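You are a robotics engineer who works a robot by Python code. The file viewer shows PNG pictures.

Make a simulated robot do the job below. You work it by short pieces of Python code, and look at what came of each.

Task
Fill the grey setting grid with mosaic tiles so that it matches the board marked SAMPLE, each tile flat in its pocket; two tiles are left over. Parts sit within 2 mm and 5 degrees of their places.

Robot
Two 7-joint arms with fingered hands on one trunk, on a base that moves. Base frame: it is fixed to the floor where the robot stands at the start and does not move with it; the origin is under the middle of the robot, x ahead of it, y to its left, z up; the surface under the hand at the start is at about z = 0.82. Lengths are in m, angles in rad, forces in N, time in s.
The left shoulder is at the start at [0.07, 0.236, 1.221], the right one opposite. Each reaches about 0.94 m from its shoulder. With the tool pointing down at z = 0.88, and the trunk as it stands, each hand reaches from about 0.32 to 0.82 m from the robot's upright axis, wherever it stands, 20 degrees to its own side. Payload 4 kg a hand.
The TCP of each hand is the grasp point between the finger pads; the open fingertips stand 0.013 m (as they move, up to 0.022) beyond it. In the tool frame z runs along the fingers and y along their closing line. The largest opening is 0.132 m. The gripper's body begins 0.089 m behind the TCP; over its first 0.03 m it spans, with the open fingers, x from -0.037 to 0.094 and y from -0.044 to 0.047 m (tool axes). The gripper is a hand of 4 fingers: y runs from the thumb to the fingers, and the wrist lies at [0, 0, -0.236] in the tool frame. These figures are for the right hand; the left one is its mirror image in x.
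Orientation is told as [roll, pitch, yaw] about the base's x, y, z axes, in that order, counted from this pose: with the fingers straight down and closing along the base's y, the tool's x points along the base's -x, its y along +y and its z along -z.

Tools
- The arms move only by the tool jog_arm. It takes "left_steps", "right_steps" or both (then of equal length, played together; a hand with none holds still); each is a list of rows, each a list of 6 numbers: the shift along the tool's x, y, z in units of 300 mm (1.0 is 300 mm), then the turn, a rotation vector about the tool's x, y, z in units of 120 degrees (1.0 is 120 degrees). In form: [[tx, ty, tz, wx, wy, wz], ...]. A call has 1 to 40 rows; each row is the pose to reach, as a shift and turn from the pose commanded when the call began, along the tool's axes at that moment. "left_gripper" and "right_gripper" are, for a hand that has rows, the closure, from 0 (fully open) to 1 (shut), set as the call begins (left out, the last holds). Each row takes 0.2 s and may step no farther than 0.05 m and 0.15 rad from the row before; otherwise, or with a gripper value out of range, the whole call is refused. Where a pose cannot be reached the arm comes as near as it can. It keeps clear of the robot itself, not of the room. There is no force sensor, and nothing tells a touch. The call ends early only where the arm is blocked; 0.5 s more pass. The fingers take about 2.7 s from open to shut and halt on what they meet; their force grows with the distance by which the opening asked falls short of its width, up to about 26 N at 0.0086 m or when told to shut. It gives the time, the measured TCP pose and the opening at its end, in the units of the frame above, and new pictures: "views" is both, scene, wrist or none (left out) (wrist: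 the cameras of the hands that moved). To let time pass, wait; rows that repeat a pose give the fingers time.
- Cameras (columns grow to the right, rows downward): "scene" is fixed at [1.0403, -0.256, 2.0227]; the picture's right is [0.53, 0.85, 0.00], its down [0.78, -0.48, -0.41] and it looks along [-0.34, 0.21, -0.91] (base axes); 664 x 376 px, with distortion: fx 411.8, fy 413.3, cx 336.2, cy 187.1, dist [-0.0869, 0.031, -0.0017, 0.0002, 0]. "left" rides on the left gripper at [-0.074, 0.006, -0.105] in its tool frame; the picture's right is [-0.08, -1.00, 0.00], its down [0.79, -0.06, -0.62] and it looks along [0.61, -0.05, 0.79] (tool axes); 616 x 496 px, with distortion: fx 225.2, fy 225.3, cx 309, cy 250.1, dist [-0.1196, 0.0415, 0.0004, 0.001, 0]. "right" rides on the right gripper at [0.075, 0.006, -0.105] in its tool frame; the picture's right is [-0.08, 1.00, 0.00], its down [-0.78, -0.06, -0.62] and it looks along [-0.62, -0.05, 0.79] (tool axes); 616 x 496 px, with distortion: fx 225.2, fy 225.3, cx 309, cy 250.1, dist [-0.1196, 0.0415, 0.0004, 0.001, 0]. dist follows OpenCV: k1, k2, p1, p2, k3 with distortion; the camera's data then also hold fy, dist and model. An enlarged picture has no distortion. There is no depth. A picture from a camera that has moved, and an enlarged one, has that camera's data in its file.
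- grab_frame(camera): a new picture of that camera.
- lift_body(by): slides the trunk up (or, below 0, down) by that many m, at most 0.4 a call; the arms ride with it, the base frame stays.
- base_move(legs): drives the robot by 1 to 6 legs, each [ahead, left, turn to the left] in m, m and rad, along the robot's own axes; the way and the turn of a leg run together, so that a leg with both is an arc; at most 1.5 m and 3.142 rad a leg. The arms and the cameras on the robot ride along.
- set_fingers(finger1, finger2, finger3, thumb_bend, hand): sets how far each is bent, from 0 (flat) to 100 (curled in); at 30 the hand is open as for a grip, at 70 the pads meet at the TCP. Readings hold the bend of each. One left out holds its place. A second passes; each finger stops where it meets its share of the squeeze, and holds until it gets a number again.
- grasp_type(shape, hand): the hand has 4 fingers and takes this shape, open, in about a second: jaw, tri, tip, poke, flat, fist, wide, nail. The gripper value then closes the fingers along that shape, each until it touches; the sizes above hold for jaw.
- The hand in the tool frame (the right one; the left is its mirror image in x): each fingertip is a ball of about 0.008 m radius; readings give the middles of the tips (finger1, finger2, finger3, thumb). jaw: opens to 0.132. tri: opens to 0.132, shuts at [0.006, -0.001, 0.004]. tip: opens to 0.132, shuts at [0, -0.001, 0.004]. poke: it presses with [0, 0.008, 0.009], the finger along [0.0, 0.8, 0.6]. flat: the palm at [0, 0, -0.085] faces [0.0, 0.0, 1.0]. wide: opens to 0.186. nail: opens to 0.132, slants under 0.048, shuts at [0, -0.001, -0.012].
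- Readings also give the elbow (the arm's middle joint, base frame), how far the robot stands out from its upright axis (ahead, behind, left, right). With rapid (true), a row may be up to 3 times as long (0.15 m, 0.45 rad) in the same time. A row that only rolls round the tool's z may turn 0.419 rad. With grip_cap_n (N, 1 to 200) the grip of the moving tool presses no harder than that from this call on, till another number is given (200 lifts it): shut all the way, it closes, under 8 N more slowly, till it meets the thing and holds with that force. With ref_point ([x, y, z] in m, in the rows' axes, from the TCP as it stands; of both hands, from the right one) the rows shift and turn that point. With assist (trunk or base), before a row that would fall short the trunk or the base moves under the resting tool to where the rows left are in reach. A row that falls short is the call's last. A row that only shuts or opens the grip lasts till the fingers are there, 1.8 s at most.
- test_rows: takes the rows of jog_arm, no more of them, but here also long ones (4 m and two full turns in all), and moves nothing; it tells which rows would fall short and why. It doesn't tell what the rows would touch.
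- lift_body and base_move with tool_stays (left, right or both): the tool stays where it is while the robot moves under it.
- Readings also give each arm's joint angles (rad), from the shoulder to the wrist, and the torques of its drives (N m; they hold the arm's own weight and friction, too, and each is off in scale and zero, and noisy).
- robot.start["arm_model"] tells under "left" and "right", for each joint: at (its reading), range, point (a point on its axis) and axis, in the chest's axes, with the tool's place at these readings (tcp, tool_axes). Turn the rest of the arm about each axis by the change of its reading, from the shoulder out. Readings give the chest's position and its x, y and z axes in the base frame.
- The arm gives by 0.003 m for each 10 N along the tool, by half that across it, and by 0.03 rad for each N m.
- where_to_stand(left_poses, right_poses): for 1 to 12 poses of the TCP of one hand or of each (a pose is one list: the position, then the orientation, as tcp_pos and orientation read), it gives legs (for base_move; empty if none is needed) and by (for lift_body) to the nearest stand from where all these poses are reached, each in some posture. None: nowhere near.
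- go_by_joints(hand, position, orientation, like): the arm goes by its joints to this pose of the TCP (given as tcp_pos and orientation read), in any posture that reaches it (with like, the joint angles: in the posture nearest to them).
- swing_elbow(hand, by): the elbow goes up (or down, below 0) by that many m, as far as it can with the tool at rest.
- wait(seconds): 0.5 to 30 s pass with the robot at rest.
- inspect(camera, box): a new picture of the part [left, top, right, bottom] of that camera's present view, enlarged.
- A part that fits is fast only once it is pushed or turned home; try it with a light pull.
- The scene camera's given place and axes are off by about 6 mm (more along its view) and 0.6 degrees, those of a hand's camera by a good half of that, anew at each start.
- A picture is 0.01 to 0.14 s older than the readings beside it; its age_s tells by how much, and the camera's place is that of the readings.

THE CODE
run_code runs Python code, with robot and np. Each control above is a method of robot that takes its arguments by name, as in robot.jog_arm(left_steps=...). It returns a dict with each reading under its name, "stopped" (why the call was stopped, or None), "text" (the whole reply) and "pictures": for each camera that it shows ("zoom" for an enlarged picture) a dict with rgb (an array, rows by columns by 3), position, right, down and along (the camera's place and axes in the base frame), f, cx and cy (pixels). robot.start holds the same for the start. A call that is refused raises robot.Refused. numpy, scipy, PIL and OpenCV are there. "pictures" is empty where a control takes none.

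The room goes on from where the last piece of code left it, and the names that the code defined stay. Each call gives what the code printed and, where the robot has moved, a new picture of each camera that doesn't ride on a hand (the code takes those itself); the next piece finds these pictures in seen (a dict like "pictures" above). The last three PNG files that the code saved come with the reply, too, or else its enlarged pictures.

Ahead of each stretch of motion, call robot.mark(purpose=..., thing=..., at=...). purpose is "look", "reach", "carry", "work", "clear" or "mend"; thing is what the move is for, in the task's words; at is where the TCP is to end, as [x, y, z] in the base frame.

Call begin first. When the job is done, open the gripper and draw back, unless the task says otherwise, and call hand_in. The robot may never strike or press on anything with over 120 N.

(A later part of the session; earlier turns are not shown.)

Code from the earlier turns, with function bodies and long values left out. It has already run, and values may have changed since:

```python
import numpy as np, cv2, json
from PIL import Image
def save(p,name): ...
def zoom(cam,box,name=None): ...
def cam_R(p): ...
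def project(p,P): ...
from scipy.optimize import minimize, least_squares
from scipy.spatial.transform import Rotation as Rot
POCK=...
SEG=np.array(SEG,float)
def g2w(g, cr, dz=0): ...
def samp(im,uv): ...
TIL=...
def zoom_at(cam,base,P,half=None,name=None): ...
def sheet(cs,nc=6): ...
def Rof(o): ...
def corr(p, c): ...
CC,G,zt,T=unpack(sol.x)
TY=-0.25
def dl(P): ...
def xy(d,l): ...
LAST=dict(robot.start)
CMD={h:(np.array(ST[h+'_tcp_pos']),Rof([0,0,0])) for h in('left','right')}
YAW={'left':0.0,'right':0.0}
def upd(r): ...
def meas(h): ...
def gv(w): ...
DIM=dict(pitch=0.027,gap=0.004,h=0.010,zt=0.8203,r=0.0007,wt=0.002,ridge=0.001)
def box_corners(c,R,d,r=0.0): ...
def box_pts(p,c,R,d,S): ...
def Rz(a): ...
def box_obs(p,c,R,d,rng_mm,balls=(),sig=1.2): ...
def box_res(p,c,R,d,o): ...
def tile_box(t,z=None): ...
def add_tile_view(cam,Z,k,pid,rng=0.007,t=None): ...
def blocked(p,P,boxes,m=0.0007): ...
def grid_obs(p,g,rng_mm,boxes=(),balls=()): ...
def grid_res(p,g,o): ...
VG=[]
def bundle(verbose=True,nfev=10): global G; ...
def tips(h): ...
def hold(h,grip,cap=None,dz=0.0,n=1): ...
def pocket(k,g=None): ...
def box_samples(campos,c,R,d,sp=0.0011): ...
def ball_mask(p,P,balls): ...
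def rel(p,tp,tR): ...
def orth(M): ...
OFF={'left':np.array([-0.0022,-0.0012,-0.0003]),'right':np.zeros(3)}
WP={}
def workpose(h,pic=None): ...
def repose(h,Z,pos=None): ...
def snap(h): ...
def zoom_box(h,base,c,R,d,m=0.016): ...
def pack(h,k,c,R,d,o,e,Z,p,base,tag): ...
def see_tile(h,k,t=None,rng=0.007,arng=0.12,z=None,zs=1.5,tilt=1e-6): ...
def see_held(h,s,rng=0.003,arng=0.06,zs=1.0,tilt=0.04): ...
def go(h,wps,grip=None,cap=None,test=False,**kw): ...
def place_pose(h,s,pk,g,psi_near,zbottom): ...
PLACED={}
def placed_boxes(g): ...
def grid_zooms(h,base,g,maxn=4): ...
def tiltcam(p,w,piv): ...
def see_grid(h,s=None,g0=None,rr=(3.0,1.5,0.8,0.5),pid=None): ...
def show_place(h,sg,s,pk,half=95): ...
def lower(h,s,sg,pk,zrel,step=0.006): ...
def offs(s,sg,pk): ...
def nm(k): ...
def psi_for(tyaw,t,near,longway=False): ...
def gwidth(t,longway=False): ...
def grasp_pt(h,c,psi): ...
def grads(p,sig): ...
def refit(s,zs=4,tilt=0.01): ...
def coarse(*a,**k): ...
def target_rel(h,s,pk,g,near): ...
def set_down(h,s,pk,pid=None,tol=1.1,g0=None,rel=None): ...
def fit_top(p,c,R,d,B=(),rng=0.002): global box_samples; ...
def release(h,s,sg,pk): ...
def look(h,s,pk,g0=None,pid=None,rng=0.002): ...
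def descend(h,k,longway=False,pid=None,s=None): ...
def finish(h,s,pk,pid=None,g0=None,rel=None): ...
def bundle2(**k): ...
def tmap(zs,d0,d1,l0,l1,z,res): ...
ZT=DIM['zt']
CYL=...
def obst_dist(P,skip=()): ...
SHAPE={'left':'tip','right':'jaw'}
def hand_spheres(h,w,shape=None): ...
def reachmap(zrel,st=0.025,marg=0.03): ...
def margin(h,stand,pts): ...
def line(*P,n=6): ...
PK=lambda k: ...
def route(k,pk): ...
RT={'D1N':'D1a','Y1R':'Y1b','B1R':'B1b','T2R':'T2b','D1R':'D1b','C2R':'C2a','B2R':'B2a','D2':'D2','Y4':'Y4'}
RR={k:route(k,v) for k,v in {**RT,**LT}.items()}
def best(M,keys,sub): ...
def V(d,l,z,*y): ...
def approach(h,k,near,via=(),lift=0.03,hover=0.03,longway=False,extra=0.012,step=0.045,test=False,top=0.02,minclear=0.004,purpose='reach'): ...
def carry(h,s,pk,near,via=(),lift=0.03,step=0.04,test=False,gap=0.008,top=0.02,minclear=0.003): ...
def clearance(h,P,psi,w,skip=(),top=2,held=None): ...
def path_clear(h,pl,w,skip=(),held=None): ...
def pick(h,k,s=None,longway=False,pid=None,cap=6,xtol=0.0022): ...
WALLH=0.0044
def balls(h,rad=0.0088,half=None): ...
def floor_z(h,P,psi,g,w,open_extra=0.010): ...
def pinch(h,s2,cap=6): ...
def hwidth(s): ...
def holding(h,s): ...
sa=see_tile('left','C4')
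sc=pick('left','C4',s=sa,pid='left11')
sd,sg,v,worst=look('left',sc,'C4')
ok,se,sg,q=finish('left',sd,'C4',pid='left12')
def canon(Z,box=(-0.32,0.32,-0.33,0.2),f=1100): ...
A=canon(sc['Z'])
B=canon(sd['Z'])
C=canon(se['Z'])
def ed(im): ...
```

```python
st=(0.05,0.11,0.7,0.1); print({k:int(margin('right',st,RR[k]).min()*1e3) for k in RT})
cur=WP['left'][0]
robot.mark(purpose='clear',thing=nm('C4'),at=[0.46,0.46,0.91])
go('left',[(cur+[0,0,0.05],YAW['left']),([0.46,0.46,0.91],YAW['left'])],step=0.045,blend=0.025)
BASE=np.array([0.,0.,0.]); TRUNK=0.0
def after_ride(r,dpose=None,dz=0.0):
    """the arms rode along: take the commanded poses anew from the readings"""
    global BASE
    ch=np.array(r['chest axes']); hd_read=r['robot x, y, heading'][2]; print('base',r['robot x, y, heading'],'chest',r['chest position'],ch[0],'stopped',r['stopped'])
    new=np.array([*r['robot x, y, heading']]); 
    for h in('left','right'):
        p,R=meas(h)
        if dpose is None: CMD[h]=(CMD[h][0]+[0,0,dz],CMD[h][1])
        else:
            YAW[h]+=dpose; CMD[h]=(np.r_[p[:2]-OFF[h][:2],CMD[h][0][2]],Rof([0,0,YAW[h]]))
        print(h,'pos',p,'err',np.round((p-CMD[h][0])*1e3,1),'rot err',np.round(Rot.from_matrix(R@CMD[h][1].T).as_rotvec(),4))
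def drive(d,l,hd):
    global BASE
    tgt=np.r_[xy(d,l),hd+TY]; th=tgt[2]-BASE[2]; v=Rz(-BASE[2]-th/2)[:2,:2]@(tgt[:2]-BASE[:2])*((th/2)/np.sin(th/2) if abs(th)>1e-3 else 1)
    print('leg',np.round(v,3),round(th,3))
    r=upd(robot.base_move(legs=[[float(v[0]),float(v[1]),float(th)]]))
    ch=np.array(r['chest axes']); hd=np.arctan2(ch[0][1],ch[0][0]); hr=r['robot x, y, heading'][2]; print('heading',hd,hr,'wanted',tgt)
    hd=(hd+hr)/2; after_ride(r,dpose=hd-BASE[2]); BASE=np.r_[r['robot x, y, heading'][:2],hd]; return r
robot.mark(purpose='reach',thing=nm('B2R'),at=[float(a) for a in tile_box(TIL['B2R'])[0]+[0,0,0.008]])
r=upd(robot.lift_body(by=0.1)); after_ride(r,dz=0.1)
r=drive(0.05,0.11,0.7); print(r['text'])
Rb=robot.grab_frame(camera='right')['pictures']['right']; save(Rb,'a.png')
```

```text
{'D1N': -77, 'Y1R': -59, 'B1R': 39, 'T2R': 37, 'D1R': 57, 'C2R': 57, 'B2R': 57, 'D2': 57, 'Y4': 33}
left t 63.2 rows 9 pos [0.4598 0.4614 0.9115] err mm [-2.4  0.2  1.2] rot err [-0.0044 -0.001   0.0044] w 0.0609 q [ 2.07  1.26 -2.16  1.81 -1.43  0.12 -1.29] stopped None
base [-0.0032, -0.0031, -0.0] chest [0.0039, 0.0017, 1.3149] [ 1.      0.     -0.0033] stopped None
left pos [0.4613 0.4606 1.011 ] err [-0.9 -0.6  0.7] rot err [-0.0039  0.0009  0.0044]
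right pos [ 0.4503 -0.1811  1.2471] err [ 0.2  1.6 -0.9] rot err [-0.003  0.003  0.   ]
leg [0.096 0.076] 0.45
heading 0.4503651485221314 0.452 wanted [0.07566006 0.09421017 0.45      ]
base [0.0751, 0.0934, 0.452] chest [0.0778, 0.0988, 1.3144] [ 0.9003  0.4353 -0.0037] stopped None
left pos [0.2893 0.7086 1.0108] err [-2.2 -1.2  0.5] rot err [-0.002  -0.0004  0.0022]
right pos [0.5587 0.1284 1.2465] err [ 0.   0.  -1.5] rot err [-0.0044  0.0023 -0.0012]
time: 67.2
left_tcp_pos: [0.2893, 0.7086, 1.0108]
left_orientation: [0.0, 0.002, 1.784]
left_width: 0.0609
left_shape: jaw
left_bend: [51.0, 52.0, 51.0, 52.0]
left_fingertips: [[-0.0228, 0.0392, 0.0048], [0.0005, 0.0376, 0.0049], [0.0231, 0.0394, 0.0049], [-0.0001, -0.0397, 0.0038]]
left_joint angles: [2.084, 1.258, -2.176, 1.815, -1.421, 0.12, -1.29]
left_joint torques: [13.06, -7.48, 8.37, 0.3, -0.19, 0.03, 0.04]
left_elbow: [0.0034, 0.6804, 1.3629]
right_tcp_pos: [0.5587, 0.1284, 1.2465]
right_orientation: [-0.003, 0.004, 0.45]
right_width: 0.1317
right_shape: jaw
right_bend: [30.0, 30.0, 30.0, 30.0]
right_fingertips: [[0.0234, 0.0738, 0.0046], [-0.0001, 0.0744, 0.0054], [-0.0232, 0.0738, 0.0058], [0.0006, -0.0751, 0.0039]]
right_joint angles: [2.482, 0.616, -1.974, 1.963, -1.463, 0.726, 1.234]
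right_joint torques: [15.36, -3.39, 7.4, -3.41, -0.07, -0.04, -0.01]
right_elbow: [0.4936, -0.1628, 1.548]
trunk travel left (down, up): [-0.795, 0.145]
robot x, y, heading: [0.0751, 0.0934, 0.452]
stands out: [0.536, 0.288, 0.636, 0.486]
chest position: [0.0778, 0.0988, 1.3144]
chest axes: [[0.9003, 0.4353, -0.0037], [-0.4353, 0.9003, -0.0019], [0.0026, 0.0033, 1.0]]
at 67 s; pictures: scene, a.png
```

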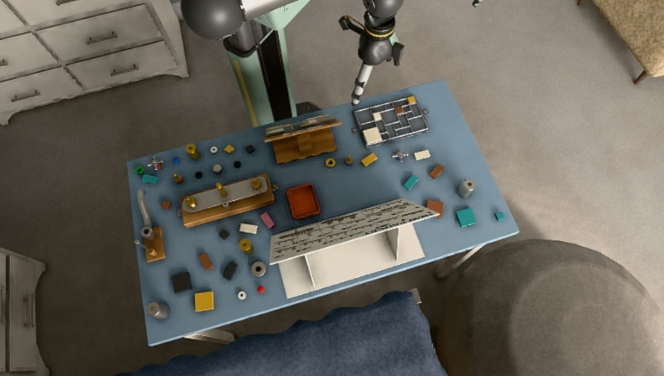

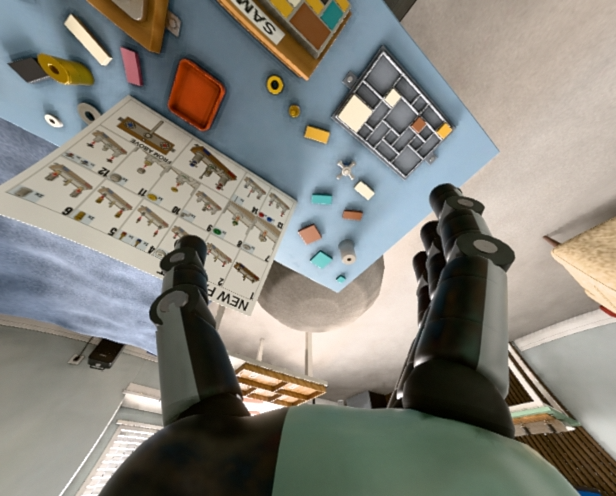

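```python
OFF['right']=np.array([0,0,-0.001]); cs=[]
base=snap('right')
for k in('Y2','C2L','T2L','B2L','B4','P2','C2R'):
    Z=repose('right',zoom_at('right',base,TIL[k][:2]+[0.825]),WP['right_read']); add_tile_view('right',Z,k,'right1',rng=0.007)
sg=see_grid('right',pid='right1',rr=(5,3,1.5,1,0.7))
Image.fromarray(sheet(cs,7)).save('a.png')
bundle()
def via_R(k):
    d,l=dl(TIL[k][:2]); return [V(0.555,-0.06,0.96),V(max(min(d,0.62),0.45),min(l+0.1,-0.15),0.965)]
pl=approach('right','B2R',1.6,via=[V(0.55,-0.02,1.06),V(0.64,-0.23,0.96)],lift=0,longway=True,top=0.04,test=True)
```

```text
right Y2 [0.5683 0.1487] d [0.7 2. ] -0.5 79 110 0.11
right C2L [0.6433 0.3065] d [0.7 1.8] -0.4 82 129 0.06
right T2L [0.7049 0.2187] d [0.8 2.1] -0.5 136 141 0.15
right B2L [0.7167 0.3125] d [0.9 1.7] -0.4 151 165 0.11
right B4 [0.8149 0.2313] d [-0.3  2.1] -0.3 143 201 0.16
right P2 [ 0.5819 -0.2299] d [-0.1  1.1] -0.2 137 141 0.05
right C2R [ 0.5745 -0.2915] d [-0.3  1. ] -0.3 143 165 0.05
grid [ 0.4829  0.2954 -0.2472  0.027   0.8322] vs G mm [1.3 4.6 1.6] dyaw -0.0003 tilt [ 0.0047 -0.0037] n 286 e 0.079
cost 540.3 it 9 views 88
scene [ -3.39  -2.94   5.44 -12.65  -8.11 -12.43] +- [2.02 1.72 2.81 0.97 1.24 1.59]
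left [ 3.02  0.05 -3.2   7.36 -1.24  1.53] +- [0.77 1.48 1.77 0.94 1.37 1.57]
right [-0.95 -3.09 -1.19 -0.96  1.91 -1.44] +- [1.02 1.59 1.87 1.88 2.03 2.12]
G [ 0.48126  0.29102 -0.24801  0.02703  0.83056] +- [0.68 0.69 1.69 2.21]
{'pitch': 27.03, 'gap': 3.99, 'h': 9.93, 'zt': 820.0, 'r': 1.06, 'wt': 2.02, 'ridge': 0.85} [0.04 0.05 0.15 2.21 0.14 0.03 0.05]
left7 [ 0.   -0.18  0.23  0.25 -0.01 -0.01]
left8 [ 0.05  0.1   0.48 -0.43  1.89  0.79]
left9 [ 0.05 -0.42 -0.05  0.59  0.06 -0.03]
left10 [-0.16  0.21 -0.   -1.04  0.97 -0.55]
left11 [-0.1  -0.71  0.69  0.9  -0.05 -0.16]
left12 [ 0.2   0.61 -0.33  0.45  0.28  2.23]
right0 [ 0.43  0.15 -0.16  0.19  0.18  0.18]
right1 [-0.52 -0.43  0.1  -0.36  0.15 -0.43]
approach B2R psi 1.6 clearance 36 mm to D2 at row 17/18 right hand would fall short: row 7, 8, 9, 10, 11, 12, 13, 14, 15, 16, 17, 18 (row 7: joint 3, 5 at its end (1 is at the shoulder); short by 0.045 m and 0.07 rad; another posture of the arm reaches the last pose; with assist the robot looks for a place from which the rows are in reach)
at 67 s; pictures: scene, a.png
```

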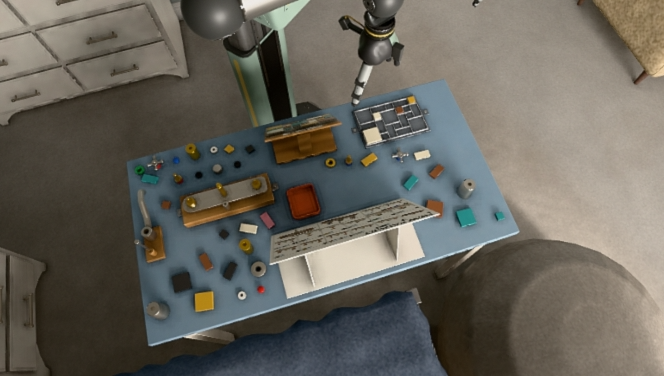

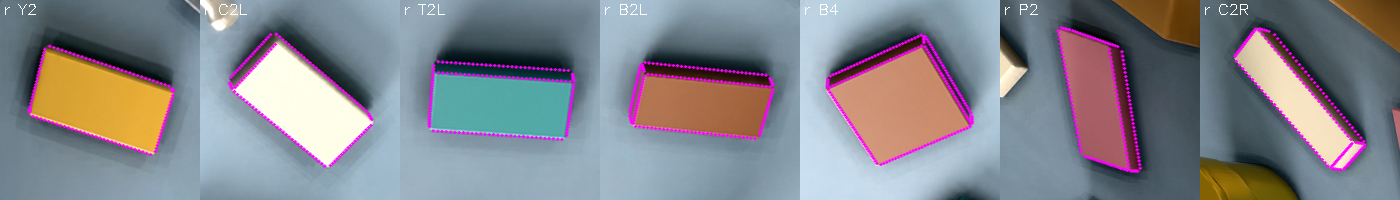

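```python
for via in ([V(0.56,0.15,1.0),V(0.58,-0.04,0.95),V(0.64,-0.22,0.935)],[V(0.56,0.2,0.97),V(0.59,-0.02,0.93),V(0.63,-0.2,0.92)]):
    pl=approach('right','B2R',1.6,via=via,lift=0,longway=True,top=0.04,test=True)
```

```text
approach B2R psi 1.6 clearance 32 mm to postM at row 14/20 every row is in reach
approach B2R psi 1.6 clearance 28 mm to postL at row 13/21 every row is in reach
at 67 s; pictures: scene
```

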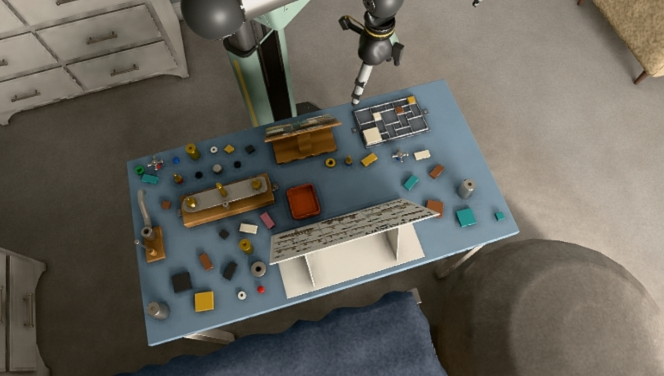

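```python
approach('right','B2R',1.6,via=[V(0.56,0.15,1.0),V(0.58,-0.04,0.95),V(0.64,-0.22,0.935)],lift=0,longway=True,top=0.04,step=0.048)
print(LAST['right_fingertips'])
sa=see_tile('right','B2R'); Image.fromarray(sa['im']).save('a.png')
def overlay_hand(h,b,w,k=2):
    im=cv2.resize(b['rgb'],None,fx=k,fy=k,interpolation=cv2.INTER_CUBIC); tp,tR=WP[h]
    for q in hand_spheres(h,w):
        if q[2]<0: continue
        P=tp+tR@q[:3]; uv=project(b,P)
        if abs(uv).max()<2000: cv2.circle(im,tuple(np.round(uv*k+(k-1)/2).astype(int)),int(k*q[3]*225/((P-b['position'])@b['along'])),(255,0,255),1)
    for n_,(a,c,r_,h_) in CYL.items():
        th=np.linspace(0,2*np.pi,40)
        for z in(0,h_):
            X,Y=xy(a+r_*np.cos(th),c+r_*np.sin(th)); P=np.stack([X,Y,0*X+ZT+z],1); uv=project(b,P); q=(P-b['position'])@cam_R(b)
            if (q[:,2]>0.02).all() and (np.hypot(q[:,0],q[:,1])/q[:,2]<1.9).all(): cv2.polylines(im,[np.round(uv*k+(k-1)/2).astype(np.int32)],True,(0,255,0),1)
    return im
Image.fromarray(overlay_hand('right',sa['base'],LAST['right_width'])).save('b.png')
```

```text
approach B2R psi 1.6 clearance 33 mm to postM at row 12/18 every row is in reach
right t 72.5 rows 18 pos [ 0.5969 -0.4537  0.8628] err mm [-2.3 -5.2 -0.2] rot err [-0.0041  0.0029 -0.0032] w 0.0622 q [ 1.09  1.78 -1.72  1.44 -0.97  0.17 -1.44] stopped None
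[[0.0225, 0.0393, 0.0051], [-0.0002, 0.0392, 0.0044], [-0.0234, 0.0394, 0.0047], [-0.0008, -0.041, 0.0042]]
B2R lying [ 0.6004 -0.4427  0.8235] yaw 0.0249 tilt [-0.  0.] n 139/141 e 0.05 in tool mm [-5.9 -1.4 38.4]
at 72 s; pictures: scene, a.png, b.png
```

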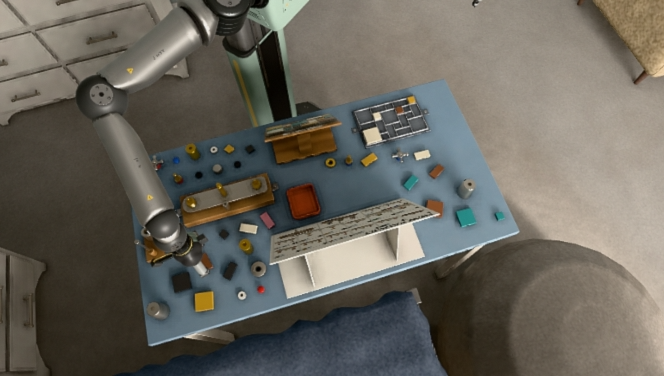

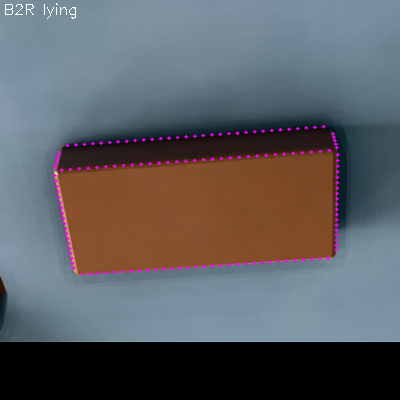

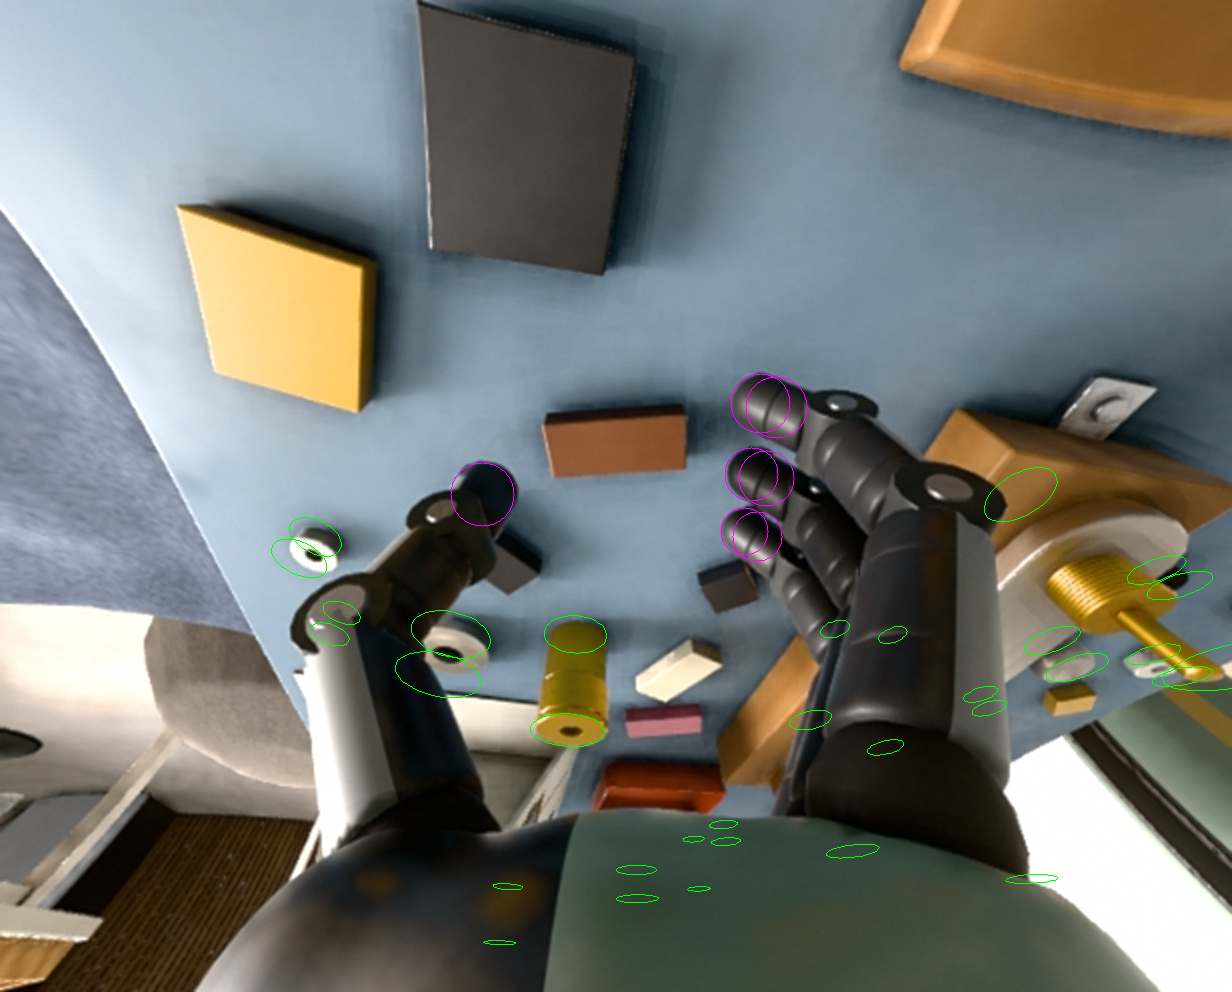

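```python
OFFG={'left':np.array([-0.001,-0.001,-0.0006]),'right':np.array([0,0,-0.001])}; OFFT={'left':np.array([-0.0015,-0.0015,0.0]),'right':np.array([-0.002,-0.0045,0.0])}
ZC={'left':0.0084,'right':0.0084}
def slide(h,s,z):
    """move the fitted tile along the line of sight to depth z (tool frame)"""
    tp,tR=WP[h]; cam=tR.T@(s['p']['position']-tp); v=s['loc']-cam; s=dict(s); s['loc']=cam+v*(z-cam[2])/v[2]; s['c']=tp+tR@s['loc']; return s
def pinch(h,s2,cap=5):
    w=hwidth(s2)
    r=hold(h,gv(w-0.008),cap=cap,n=4); print(r[h+'_fingertips'],r[h+'_bend'])
    if r[h+'_width']>w-0.0008:
        r=hold(h,gv(w-0.008),cap=cap); print(r[h+'_fingertips'],r[h+'_bend'])
    s=dict(s2); s['loc']=np.array([s2['loc'][0],-0.001,s2['loc'][2]])
    return see_held(h,s,rng=0.003,zs=0.4,tilt=0.015)
def holding(h,s): return LAST[h+'_width']>hwidth(s)-0.0062
OFF['right']=OFFT['right'].copy(); GZ=0.0072
sa=see_tile('right','B2R')
sa,sb=descend('right','B2R',longway=True,pid='right2',s=sa)
Image.fromarray(np.hstack([sa['im'],sb['im']])).save('b.png'); Zb=zoom('right',[215,165,405,318],'a.png')
```

```text
B2R lying [ 0.5984 -0.447   0.8244] yaw 0.0269 tilt [-0.  0.] n 134/141 e 0.04 in tool mm [-6.  -1.5 38.5]
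right t 73.8 rows 5 pos [ 0.5983 -0.4454  0.8347] err mm [-0.9 -2.7  2.8] rot err [-0.0052  0.0069 -0.0007] w 0.0623 q [ 1.06  1.72 -1.78  1.41 -0.88  0.18 -1.41] stopped None
[[0.0225, 0.0393, 0.0051], [-0.0002, 0.0392, 0.0044], [-0.0234, 0.0394, 0.0047], [-0.0008, -0.041, 0.0042]] [2.74, 11.02, 5.94, -0.65, 0.11, -0.17, -0.08]
B2R lying [ 0.5989 -0.4485  0.823 ] yaw 0.0216 tilt [-0. -0.] n 140/141 e 0.06 in tool mm [ 1.3 -1.7  8.9]
at 74 s; pictures: scene, b.png, a.png
```

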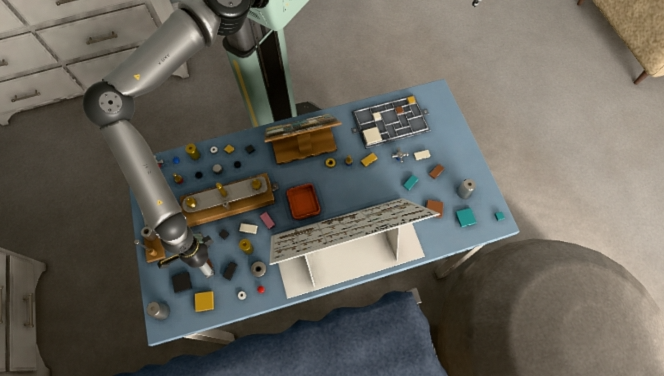

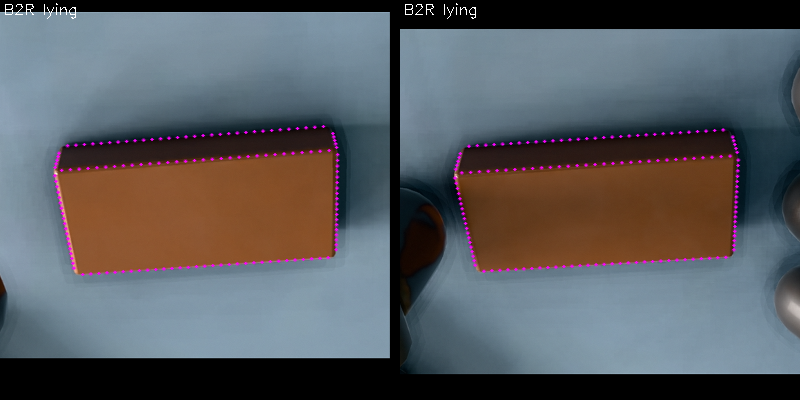

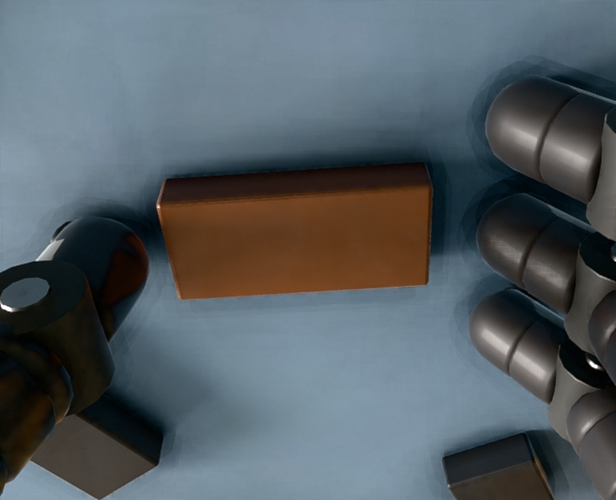

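```python
sc=pinch('right',sb); Image.fromarray(sc['im']).save('b.png'); Zb=zoom('right',[215,165,405,318],'a.png')
```

```text
right t 75.1 rows 4 pos [ 0.5975 -0.4469  0.8344] err mm [-1.7 -4.2  2.5] rot err [-0.0011  0.003  -0.0006] w 0.0449 q [ 1.06  1.72 -1.78  1.41 -0.88  0.18 -1.41] stopped None
[[0.0235, 0.0279, 0.0054], [-0.0001, 0.0314, 0.0055], [-0.0231, 0.0303, 0.0053], [0.0003, -0.0322, 0.0044]] [58.0, 55.0, 56.0, 56.0]
B2R held [ 0.5955 -0.4485  0.8228] yaw 0.0257 tilt [-0.007  0.008] n 97/141 e 0.04 in tool mm [1.2 1.8 9.1]
at 75 s; pictures: scene, b.png, a.png
```

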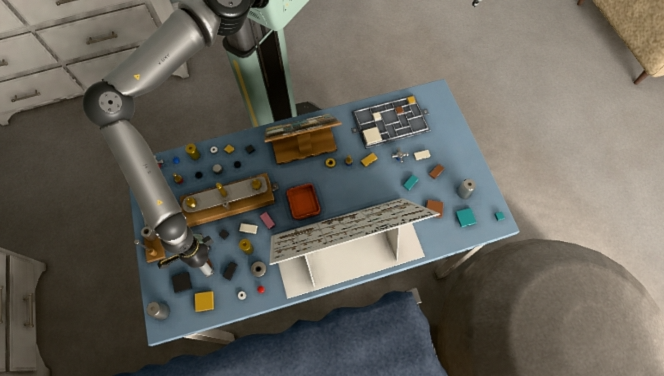

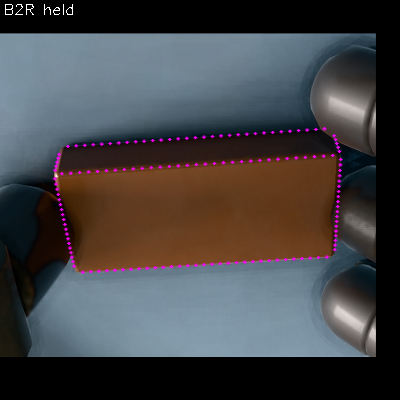

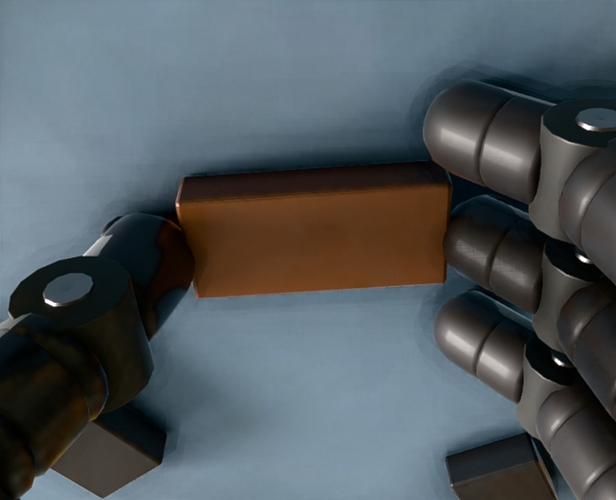

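```python
P=pocket('B2a'); robot.mark(purpose='carry',thing=nm('B2R'),at=[P[0],P[1],0.845])
go('right',[(WP['right'][0]+[0,0,0.026],YAW['right'])],step=0.01); print(LAST['right_fingertips'])
sd=see_held('right',sc,rng=0.004); Zb=zoom('right',[215,165,405,318],'a.png')
A=canon(sc['Z']);B=canon(sd['Z']); Image.fromarray(np.stack([ed(A),ed(B),ed(B)],-1)).save('b.png')
```

```text
right t 76.6 rows 5 pos [ 0.5958 -0.4458  0.858 ] err mm [-3.4 -3.1  0.1] rot err [-0.0041  0.0049  0.0013] w 0.0425 q [ 1.15  1.77 -1.77  1.44 -0.97  0.15 -1.44] stopped None
[[0.0229, 0.0276, 0.0048], [0.0003, 0.0326, 0.006], [-0.0233, 0.0295, 0.0051], [0.0003, -0.0322, 0.0044]]
B2R held [ 0.595  -0.4482  0.8479] yaw 0.0272 tilt [-0.003 -0.002] n 107/141 e 0.02 in tool mm [ 0.9  2.2 10. ]
at 77 s; pictures: scene, a.png, b.png
```

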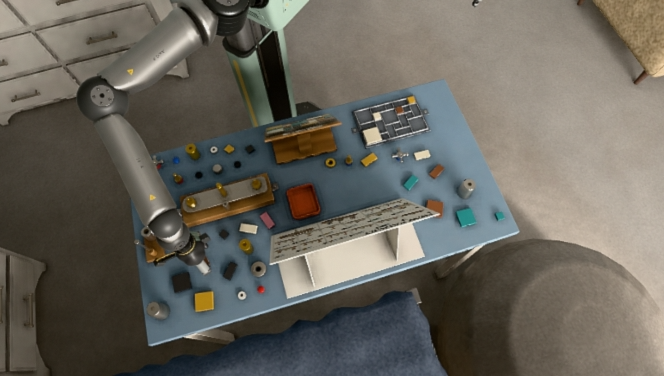

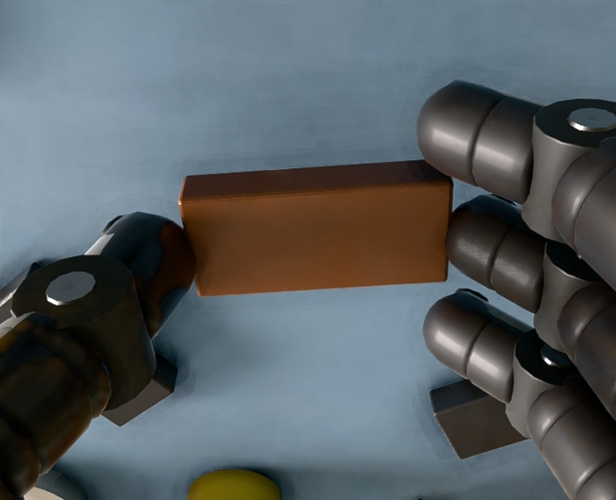

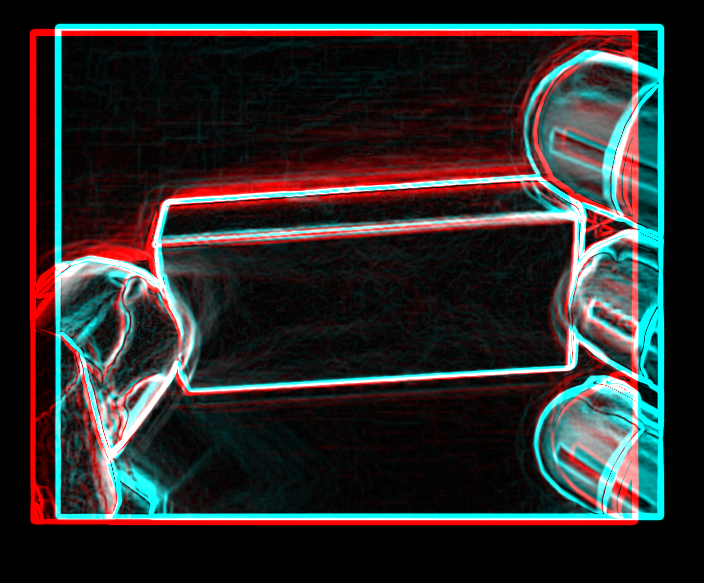

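```python
PLACED.update({'Y1a':(-0.0003,-0.0003,0.01),'B1a':(-0.0002,-0.0003,0.005),'C1':(0.0,-0.0003,0.0),'C4':(-0.0005,-0.0008,0.0)})
def pbox(pk,g,extra=(0,0,0)):
    _,c0,r0,nc,nr=POCK[pk]; dx,dy,da=np.array(PLACED.get(pk,(0,0,0)))+extra; c=pocket(pk,g)+Rz(g[2])@[dx,dy,0]; c[2]=g[4]-WALLH+DIM['h']/2
    return c,Rz(g[2]+da),np.array([nr*DIM['pitch']-DIM['gap'],nc*DIM['pitch']-DIM['gap'],DIM['h']])
def top_obs(p,box,q,B,other):
    c,R,d=box; H,W=p['rgb'].shape[:2]; uv=project(p,box_corners(c,R,d))
    if uv[:,0].max()<0 or uv[:,0].min()>W or uv[:,1].max()<0 or uv[:,1].min()>H: return None
    o=box_obs(p,c,R,d,q,B)
    if not len(o['S']): return None
    P=box_pts(p,c,R,d,o['S'])[2]; m=(o['S'][:,0]<4)&(o['S'][:,2]>0)&~blocked(p,P,other,0.001)&(np.arange(len(P))%2==0)
    return dict(S=o['S'][m],uv=o['uv'][m],ppm=o['ppm'][m]) if m.sum()>=4 else None
def see_grid(h,s=None,g0=None,rr=(3.0,1.5,0.8,0.5),pid=None,use_tiles=True):
    base=snap(h); g=np.array(G if g0 is None else g0,float); Zs=grid_zooms(h,base,g); ps=[corr(Z,CC[h]) for Z in Zs]
    B=balls(h) if s is None else balls(h,half=(s['loc'][1],hwidth(s)/2)); piv=WP[h][0]; w=np.zeros(2); z0=G[4]+ZG_[h]
    heldb=[] if s is None else [(s['c'],s['R'],s['d'])]; keys=list(PLACED) if use_tiles else []; X=np.zeros((len(keys),3))
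    for it,q in enumerate(rr):
        bx=placed_boxes(g)+heldb; pt=[tiltcam(p,w,piv) for p in ps]
        os_=[grid_obs(p,g,q,bx,B) for p in pt]
        ts=[(i,j,top_obs(p,pbox(k,g,X[j]),min(q+0.4,1.6),B,heldb)) for i,p in enumerate(pt) for j,k in enumerate(keys)] if (it>0 or sum(len(o['idx']) for o in os_)<60) else []
        ts=[t for t in ts if t[2] is not None]; act=sorted({t[1] for t in ts})
        def unp(v):
            XX=X.copy(); XX[act]+=v[6:].reshape(-1,3)*[1e-3,1e-3,1e-2]; return g+np.array([v[0]*1e-3,v[1]*1e-3,v[2]*1e-2,0,v[3]*1e-3]),w+v[4:6]*0.003,XX
        def f(v):
            gg,ww,XX=unp(v); pp=[tiltcam(p,ww,piv) for p in ps]
            r=[grid_res(p,gg,o) for p,o in zip(pp,os_) if len(o['idx'])]+[box_res(pp[i],*pbox(keys[j],gg,XX[j]),o)*0.7 for i,j,o in ts]
            fs=0.2*max(1,q); r=np.concatenate(r); r=np.sign(r)*fs*np.sqrt(2*(np.sqrt(1+(r/fs)**2)-1))
            return np.r_[r,(gg[4]-z0)/0.0007*0.35,ww/0.003*0.35,(XX[act]/[0.0005,0.0005,0.015]).ravel()*0.3]
        r=least_squares(f,np.zeros(6+3*len(act)),max_nfev=8); g,w,X=unp(r.x)
    pp=[tiltcam(p,w,piv) for p in ps]; rw=np.concatenate([grid_res(p,g,o) for p,o in zip(pp,os_) if len(o['idx'])]+[[]])
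    rt=np.concatenate([box_res(pp[i],*pbox(keys[j],g,X[j]),o) for i,j,o in ts]+[[]]); e=np.median(np.abs(np.r_[rw,rt])); n=len(rw)+len(rt)
    print('grid',np.round(g,4),'vs G mm',np.round((g-G)[[0,1,4]]*1e3,1),'dyaw',round(g[2]-G[2],4),'tilt',np.round(w,4),'n walls %d tiles %d'%(len(rw),len(rt)),'e',round(e,3))
    if pid:
        for Z,o in zip(Zs,os_):
            if len(o['idx'])>5: VG.append(dict(cam=h,p={k:v for k,v in repose(h,Z,WP[h+'_read']).items() if k not in('_c',)},o=o,pid=pid))
    return dict(g=g,w=w,piv=piv,ps=ps,os=os_,n=n,e=e,X=dict(zip(keys,X)),nw=len(rw))
ZG_={'left':0.0004,'right':0.0}
def top_colour(s):
    P=s['c']+(np.array([[a,b,0.5] for a in(-.25,0,.25) for b in(-.25,0,.25)])*s['d'])@s['R'].T; uv=project(s['p'],P); im=s['p']['rgb'].astype(float)
    return np.median(np.stack([samp(im[...,k],uv) for k in range(3)],1),0)
def colour_of(rgb):
    r,g,b=rgb+1
    if g>1.35*r and b>1.3*r: return 'T'
    if r>1.6*b: return 'Y' if g>0.62*r else 'B'
    return 'C' if rgb.mean()>120 and r>b else ('D' if rgb.mean()<90 else '?')
def holding(h,s):
    F=np.array(LAST[h+'_fingertips']); w=hwidth(s)
    return LAST[h+'_width']>w-0.0062 or (SHAPE[h]=='jaw' and F[1][1]-F[3][1]-0.0177>w-0.0056)
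def look(h,s,pk,g0=None,pid=None,rng=0.002):
    assert holding(h,s),'PINCH EMPTY %s'%LAST[h+'_width']
    xref=s.get('xref',s['loc'][0]); s=see_held(h,s,rng=rng,zs=0.8,tilt=0.03); col=top_colour(s)
    assert colour_of(col)==s['k'][0] and len(s['o']['S'])>0.35*s['o']['n'],'TILE NOT SEEN %s'%col
    a,b=slide(h,s,0.008),slide(h,s,0.010); zx=0.008+0.002*(xref-a['loc'][0])/(b['loc'][0]-a['loc'][0])
    z=0.7*zx+0.3*s['loc'][2] if abs(zx-s['loc'][2])<0.002 else 0.5*s['loc'][2]+0.5*ZC[h]+0.0003
    s=slide(h,s,z); s['xref']=xref; print('   depth by size/by x: used %.1f (x says %.1f)'%(z*1e3,zx*1e3),'colour',col.astype(int))
    sg=see_grid(h,s,g0=g0,pid=pid); v,a=offs(s,sg,pk)
    worst=np.abs(v[:2]).max()+abs(a)*s['d'][0]/2*1e3*0.7
    return s,sg,v,worst
def to_frame(h,o):
    d=o-OFF[h]; OFF[h]=o.copy(); WP[h]=(WP[h][0]+d,WP[h][1]); return d
def shifted(s,d): s=dict(s); s['c']=s['c']+d; return s
ZC['right']=0.0089
sd=slide('right',sd,0.0095); sd['xref']=sd['loc'][0]
sd=shifted(sd,to_frame('right',OFFG['right']))
LANE=[V(0.62,-0.17,0.915),V(0.585,0.0,0.91),V(0.56,0.22,0.905),V(0.48,0.33,0.895)]
carry('right',sd,'B2a',2.89,via=[V(0.67,-0.26,0.90)]+LANE,lift=0,step=0.04)
print(LAST['right_fingertips'])
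se,sg,v,worst=look('right',sd,'B2a',rng=0.003); Image.fromarray(show_place('right',sg,se,'B2a',110)).save('a.png')
```

```text
carry B2R psi 2.9 release 4.4 mm over the shoulder; clearance 16 mm to postL at row 6/22 every row is in reach
right t 82.5 rows 23 pos [0.4208 0.2759 0.8566] err mm [-0.8 -4.7 -1.8] rot err [ 0.0017  0.0027 -0.0043] w 0.0424 q [ 1.5   0.11 -1.97  1.82 -1.18 -0.17 -0.75] stopped None
[[0.0233, 0.0257, 0.0051], [-0.0006, 0.0318, 0.0066], [-0.0236, 0.0284, 0.0047], [0.0003, -0.0322, 0.0044]]
B2R held [0.4224 0.2789 0.8477] yaw 1.322 tilt [ 0.017 -0.003] n 99/141 e 0.03 in tool mm [1.3 1.4 9.6]
   depth by size/by x: used 9.7 (x says 9.7) colour [149  88  49]
grid [ 0.4813  0.2941 -0.2488  0.027   0.8316] vs G mm [0.1 3.1 1. ] dyaw -0.0008 tilt [-0.0008 -0.0054] n walls 198 tiles 85 e 0.081
tile off pocket: d 0.66 l -2.30 mm, yaw -0.00 deg, underside above wall shoulder 11.2 mm
at 82 s; pictures: scene, a.png
```

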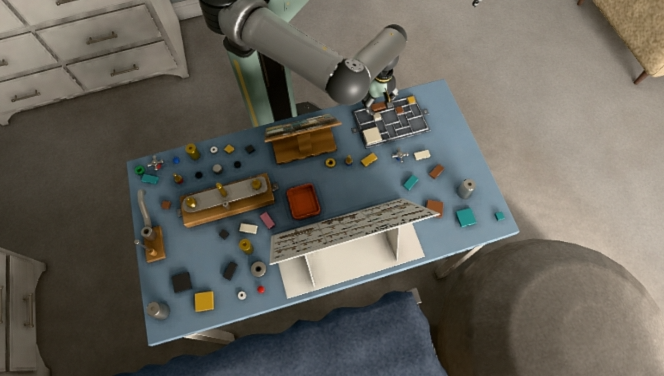

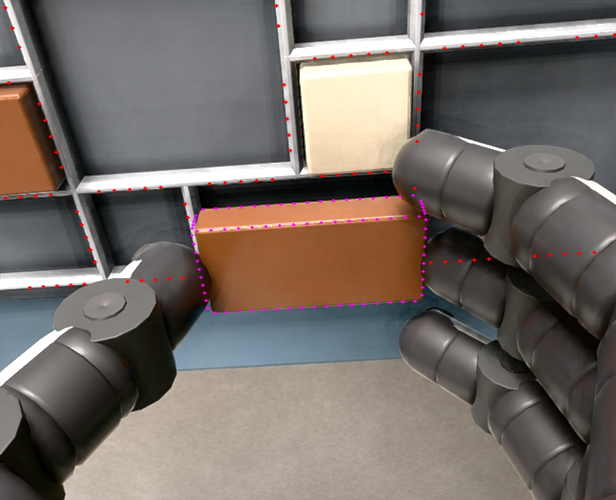

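```python
def floor_z(h,P,psi,g,w,open_extra=0.011,yc=-0.001):
    R=Rof([0,0,psi]); B=[]; F=np.array(LAST[h+'_fingertips'])
    for y in np.linspace(yc+w/2-0.0015,-0.001+w/2+open_extra/2,3): B+=[(np.array([0,y+0.008,0.0055]),0.008)]
    for y in np.linspace(yc-w/2+0.002,-0.001-w/2-open_extra/2,3): B+=[(np.array([0,y-0.0095,0.0037]),0.0097)]
    if SHAPE[h]=='jaw': B+=[(np.array([sx*0.023,y,0.0053]),0.008) for sx in(-1,1) for y in np.linspace(w/2+0.001,w/2+0.0125,4)]
    else: B+=[(np.array([sx*0.023,y,z]),0.008) for sx in(-1,1) for y,z in((0.076,0.005),(0.085,0.001),(0.093,-0.004))]
    pts=[g2w(g,s[0]+(s[1]-s[0])*np.linspace(0,1,14)[:,None],0.001) for s in SEG]
    for c,Rb,d in placed_boxes(g):
        a,b=np.meshgrid(np.linspace(-.5,.5,19)*(d[0]+0.001),np.linspace(-.5,.5,19)*(d[1]+0.001)); pts.append(np.stack([a.ravel(),b.ravel(),0*a.ravel()+d[2]/2],1)@Rb.T+c)
    pts=np.vstack(pts); best=-1
    for b,r in B:
        q=R@b; dd=np.linalg.norm(pts[:,:2]-(P[:2]+q[:2]),axis=1); m=dd<r
        if m.any(): best=max(best,(pts[m,2]+np.sqrt(r*r-dd[m]**2)).max()-q[2])
    return best+0.0003+(ZC[h]-0.0084)
def target_rel(h,s,pk,g,near):
    P,psi=place_pose(h,s,pk,g,near,g[4]); v=max(floor_z(h,P,psi,g,hwidth(s),yc=s['loc'][1])-P[2],-0.003); return v
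def release(h,s,sg,pk):
    w=hwidth(s); robot.mark(purpose='clear',thing=nm(s['k']),at=[float(a) for a in WP[h][0]+[0,0,0.03]])
    hold(h,gv(w+0.012)); base=snap(h); g=sg['g']; c,R,d=pbox(pk,g)
    Z=zoom_box(h,base,c,R,d); p=corr(Z,CC[h]); c,R,o,e,_=fit_top(p,c,R,d,balls(h)); q=pack(h,s['k'],c,R,d,o,e,Z,p,base,'in '+pk); v,a=offs(q,sg,pk)
    tp,tR=WP[h]; q2=slide(h,q,q['loc'][2]+(c[2]-(g[4]-WALLH+DIM['h']/2))); v2=Rz(-g[2])@(q2['c']-pocket(pk,g))
    PLACED[pk]=(float(np.clip(v2[0],-.0009,.0009)),float(np.clip(v2[1],-.0009,.0009)),float(np.clip(a,-0.03,0.03)))
    print('   if flat on the floor: d %.2f l %.2f'%(v2[0]*1e3,v2[1]*1e3),'colour',colour_of(top_colour(q)))
    OFFG[h][:2]=OFF[h][:2]-(g-G)[:2]
    return q,show_place(h,sg,None,pk,70 if max(d)<0.03 else 100)
print(target_rel('right',se,'B2a',sg['g'],YAW['right']))
ok,sf,sg,q=finish('right',se,'B2a',pid='right3',g0=sg['g'])
if q: Image.fromarray(q['im']).save('b.png')
```

```text
0.004961737835802005
B2R held [0.4222 0.2785 0.8476] yaw 1.3471 tilt [0.025 0.032] n 108/141 e 0.05 in tool mm [1.2 1.9 9.7]
   depth by size/by x: used 9.7 (x says 9.7) colour [151  91  50]
grid [ 0.4813  0.2942 -0.2486  0.027   0.8316] vs G mm [0.1 3.1 1. ] dyaw -0.0006 tilt [-0.0005 -0.0056] n walls 202 tiles 86 e 0.083
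tile off pocket: d 0.64 l -2.74 mm, yaw 1.43 deg, underside above wall shoulder 11.1 mm
right t 83.6 rows 3 pos [0.4204 0.2795 0.8515] err mm [-1.3 -3.9 -0.7] rot err [-0.0026  0.0018  0.0017] w 0.042 q [ 1.49  0.1  -1.98  1.79 -1.18 -0.17 -0.75] stopped None
B2R held [0.4225 0.2805 0.8421] yaw 1.3178 tilt [0.03  0.009] n 102/141 e 0.04 in tool mm [1.5 2.5 9.1]
   depth by size/by x: used 9.4 (x says 9.6) colour [137  82  45]
grid [ 0.4813  0.294  -0.2483  0.027   0.8308] vs G mm [0.  2.9 0.2] dyaw -0.0003 tilt [ 0.0001 -0.0056] n walls 196 tiles 82 e 0.07
tile off pocket: d 0.09 l -0.44 mm, yaw -0.27 deg, underside above wall shoulder 6.0 mm
right t 84.9 rows 1 pos [0.4204 0.2795 0.8517] err mm [-1.3 -3.9 -0.5] rot err [-0.0026  0.0018  0.0017] w 0.0616 q [ 1.49  0.1  -1.98  1.79 -1.18 -0.17 -0.75] stopped None
B2R in B2a [0.4217 0.2805 0.8313] yaw -0.2564 tilt [ 0.032 -0.008] n 98/100 e 0.03 in tool mm [ 0.9  2.7 19.9]
tile off pocket: d -0.39 l -0.69 mm, yaw -0.47 deg, underside above wall shoulder -4.4 mm
   if flat on the floor: d -0.36 l -0.69 colour B
at 85 s; pictures: scene, a.png, b.png
```

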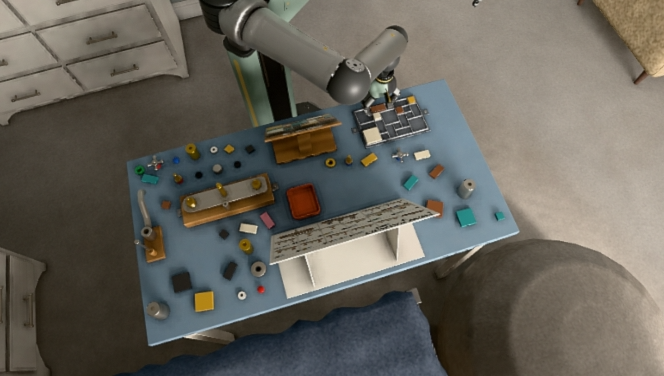

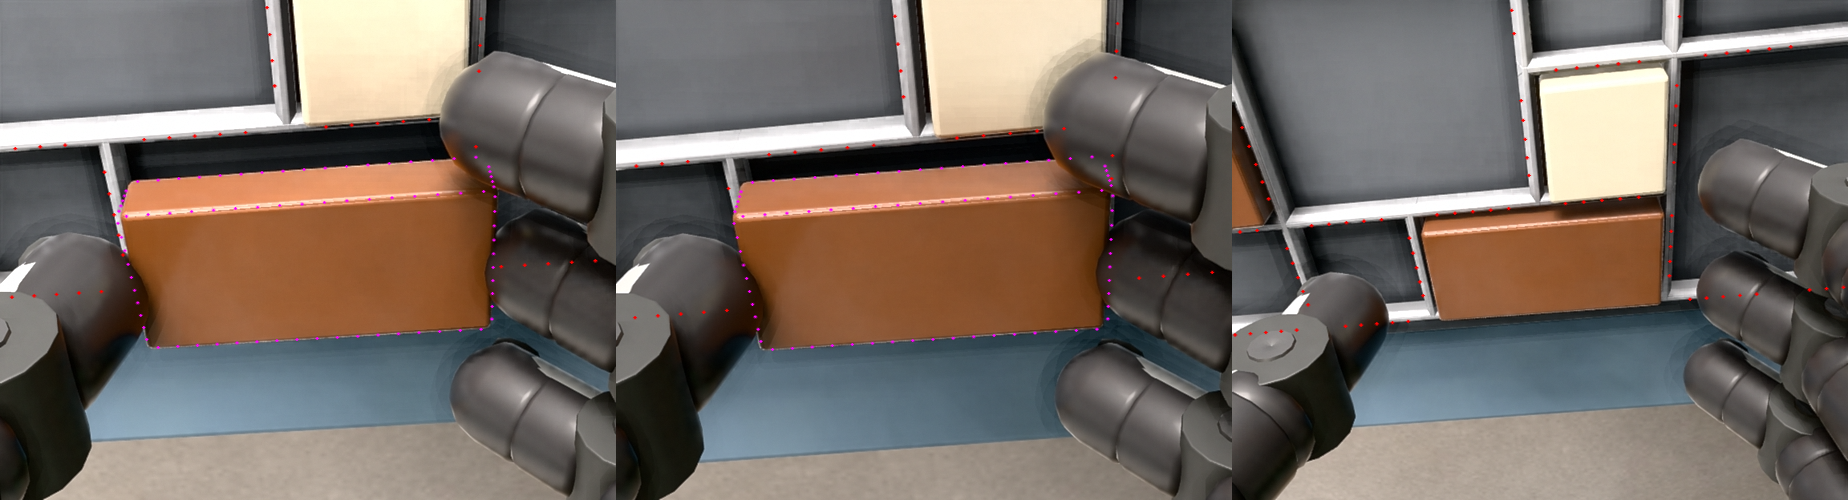

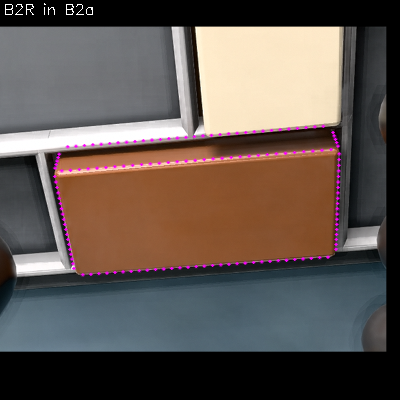

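```python
def dbg(s,size=600):
    p=s['p']; im=p['rgb'].copy(); a=project(p,box_corners(s['c'],s['R'],s['d'])); m=a.mean(0); r=np.abs(a-m).max()*1.2; k=size/2/r
    out=cv2.warpAffine(im,np.array([[k,0,size/2-m[0]*k],[0,k,size/2-m[1]*k]]),(size,size),flags=cv2.INTER_CUBIC)
    for q in box_pts(p,s['c'],s['R'],s['d'],box_samples(p['position'],s['c'],s['R'],s['d']))[0]: cv2.circle(out,tuple(np.round(((q-m)*k+size/2)*16).astype(int)),14,(255,0,255),-1,cv2.LINE_AA,4)
    for q in s['o']['uv']: cv2.circle(out,tuple(np.round(((q-m)*k+size/2)*16).astype(int)),22,(0,255,0),-1,cv2.LINE_AA,4)
    return out
Image.fromarray(np.vstack([np.hstack([dbg(sc),dbg(sd)])[130:470],np.hstack([dbg(se),dbg(sf)])[130:470]])).save('a.png')
```

```text
at 85 s; pictures: a.png
```

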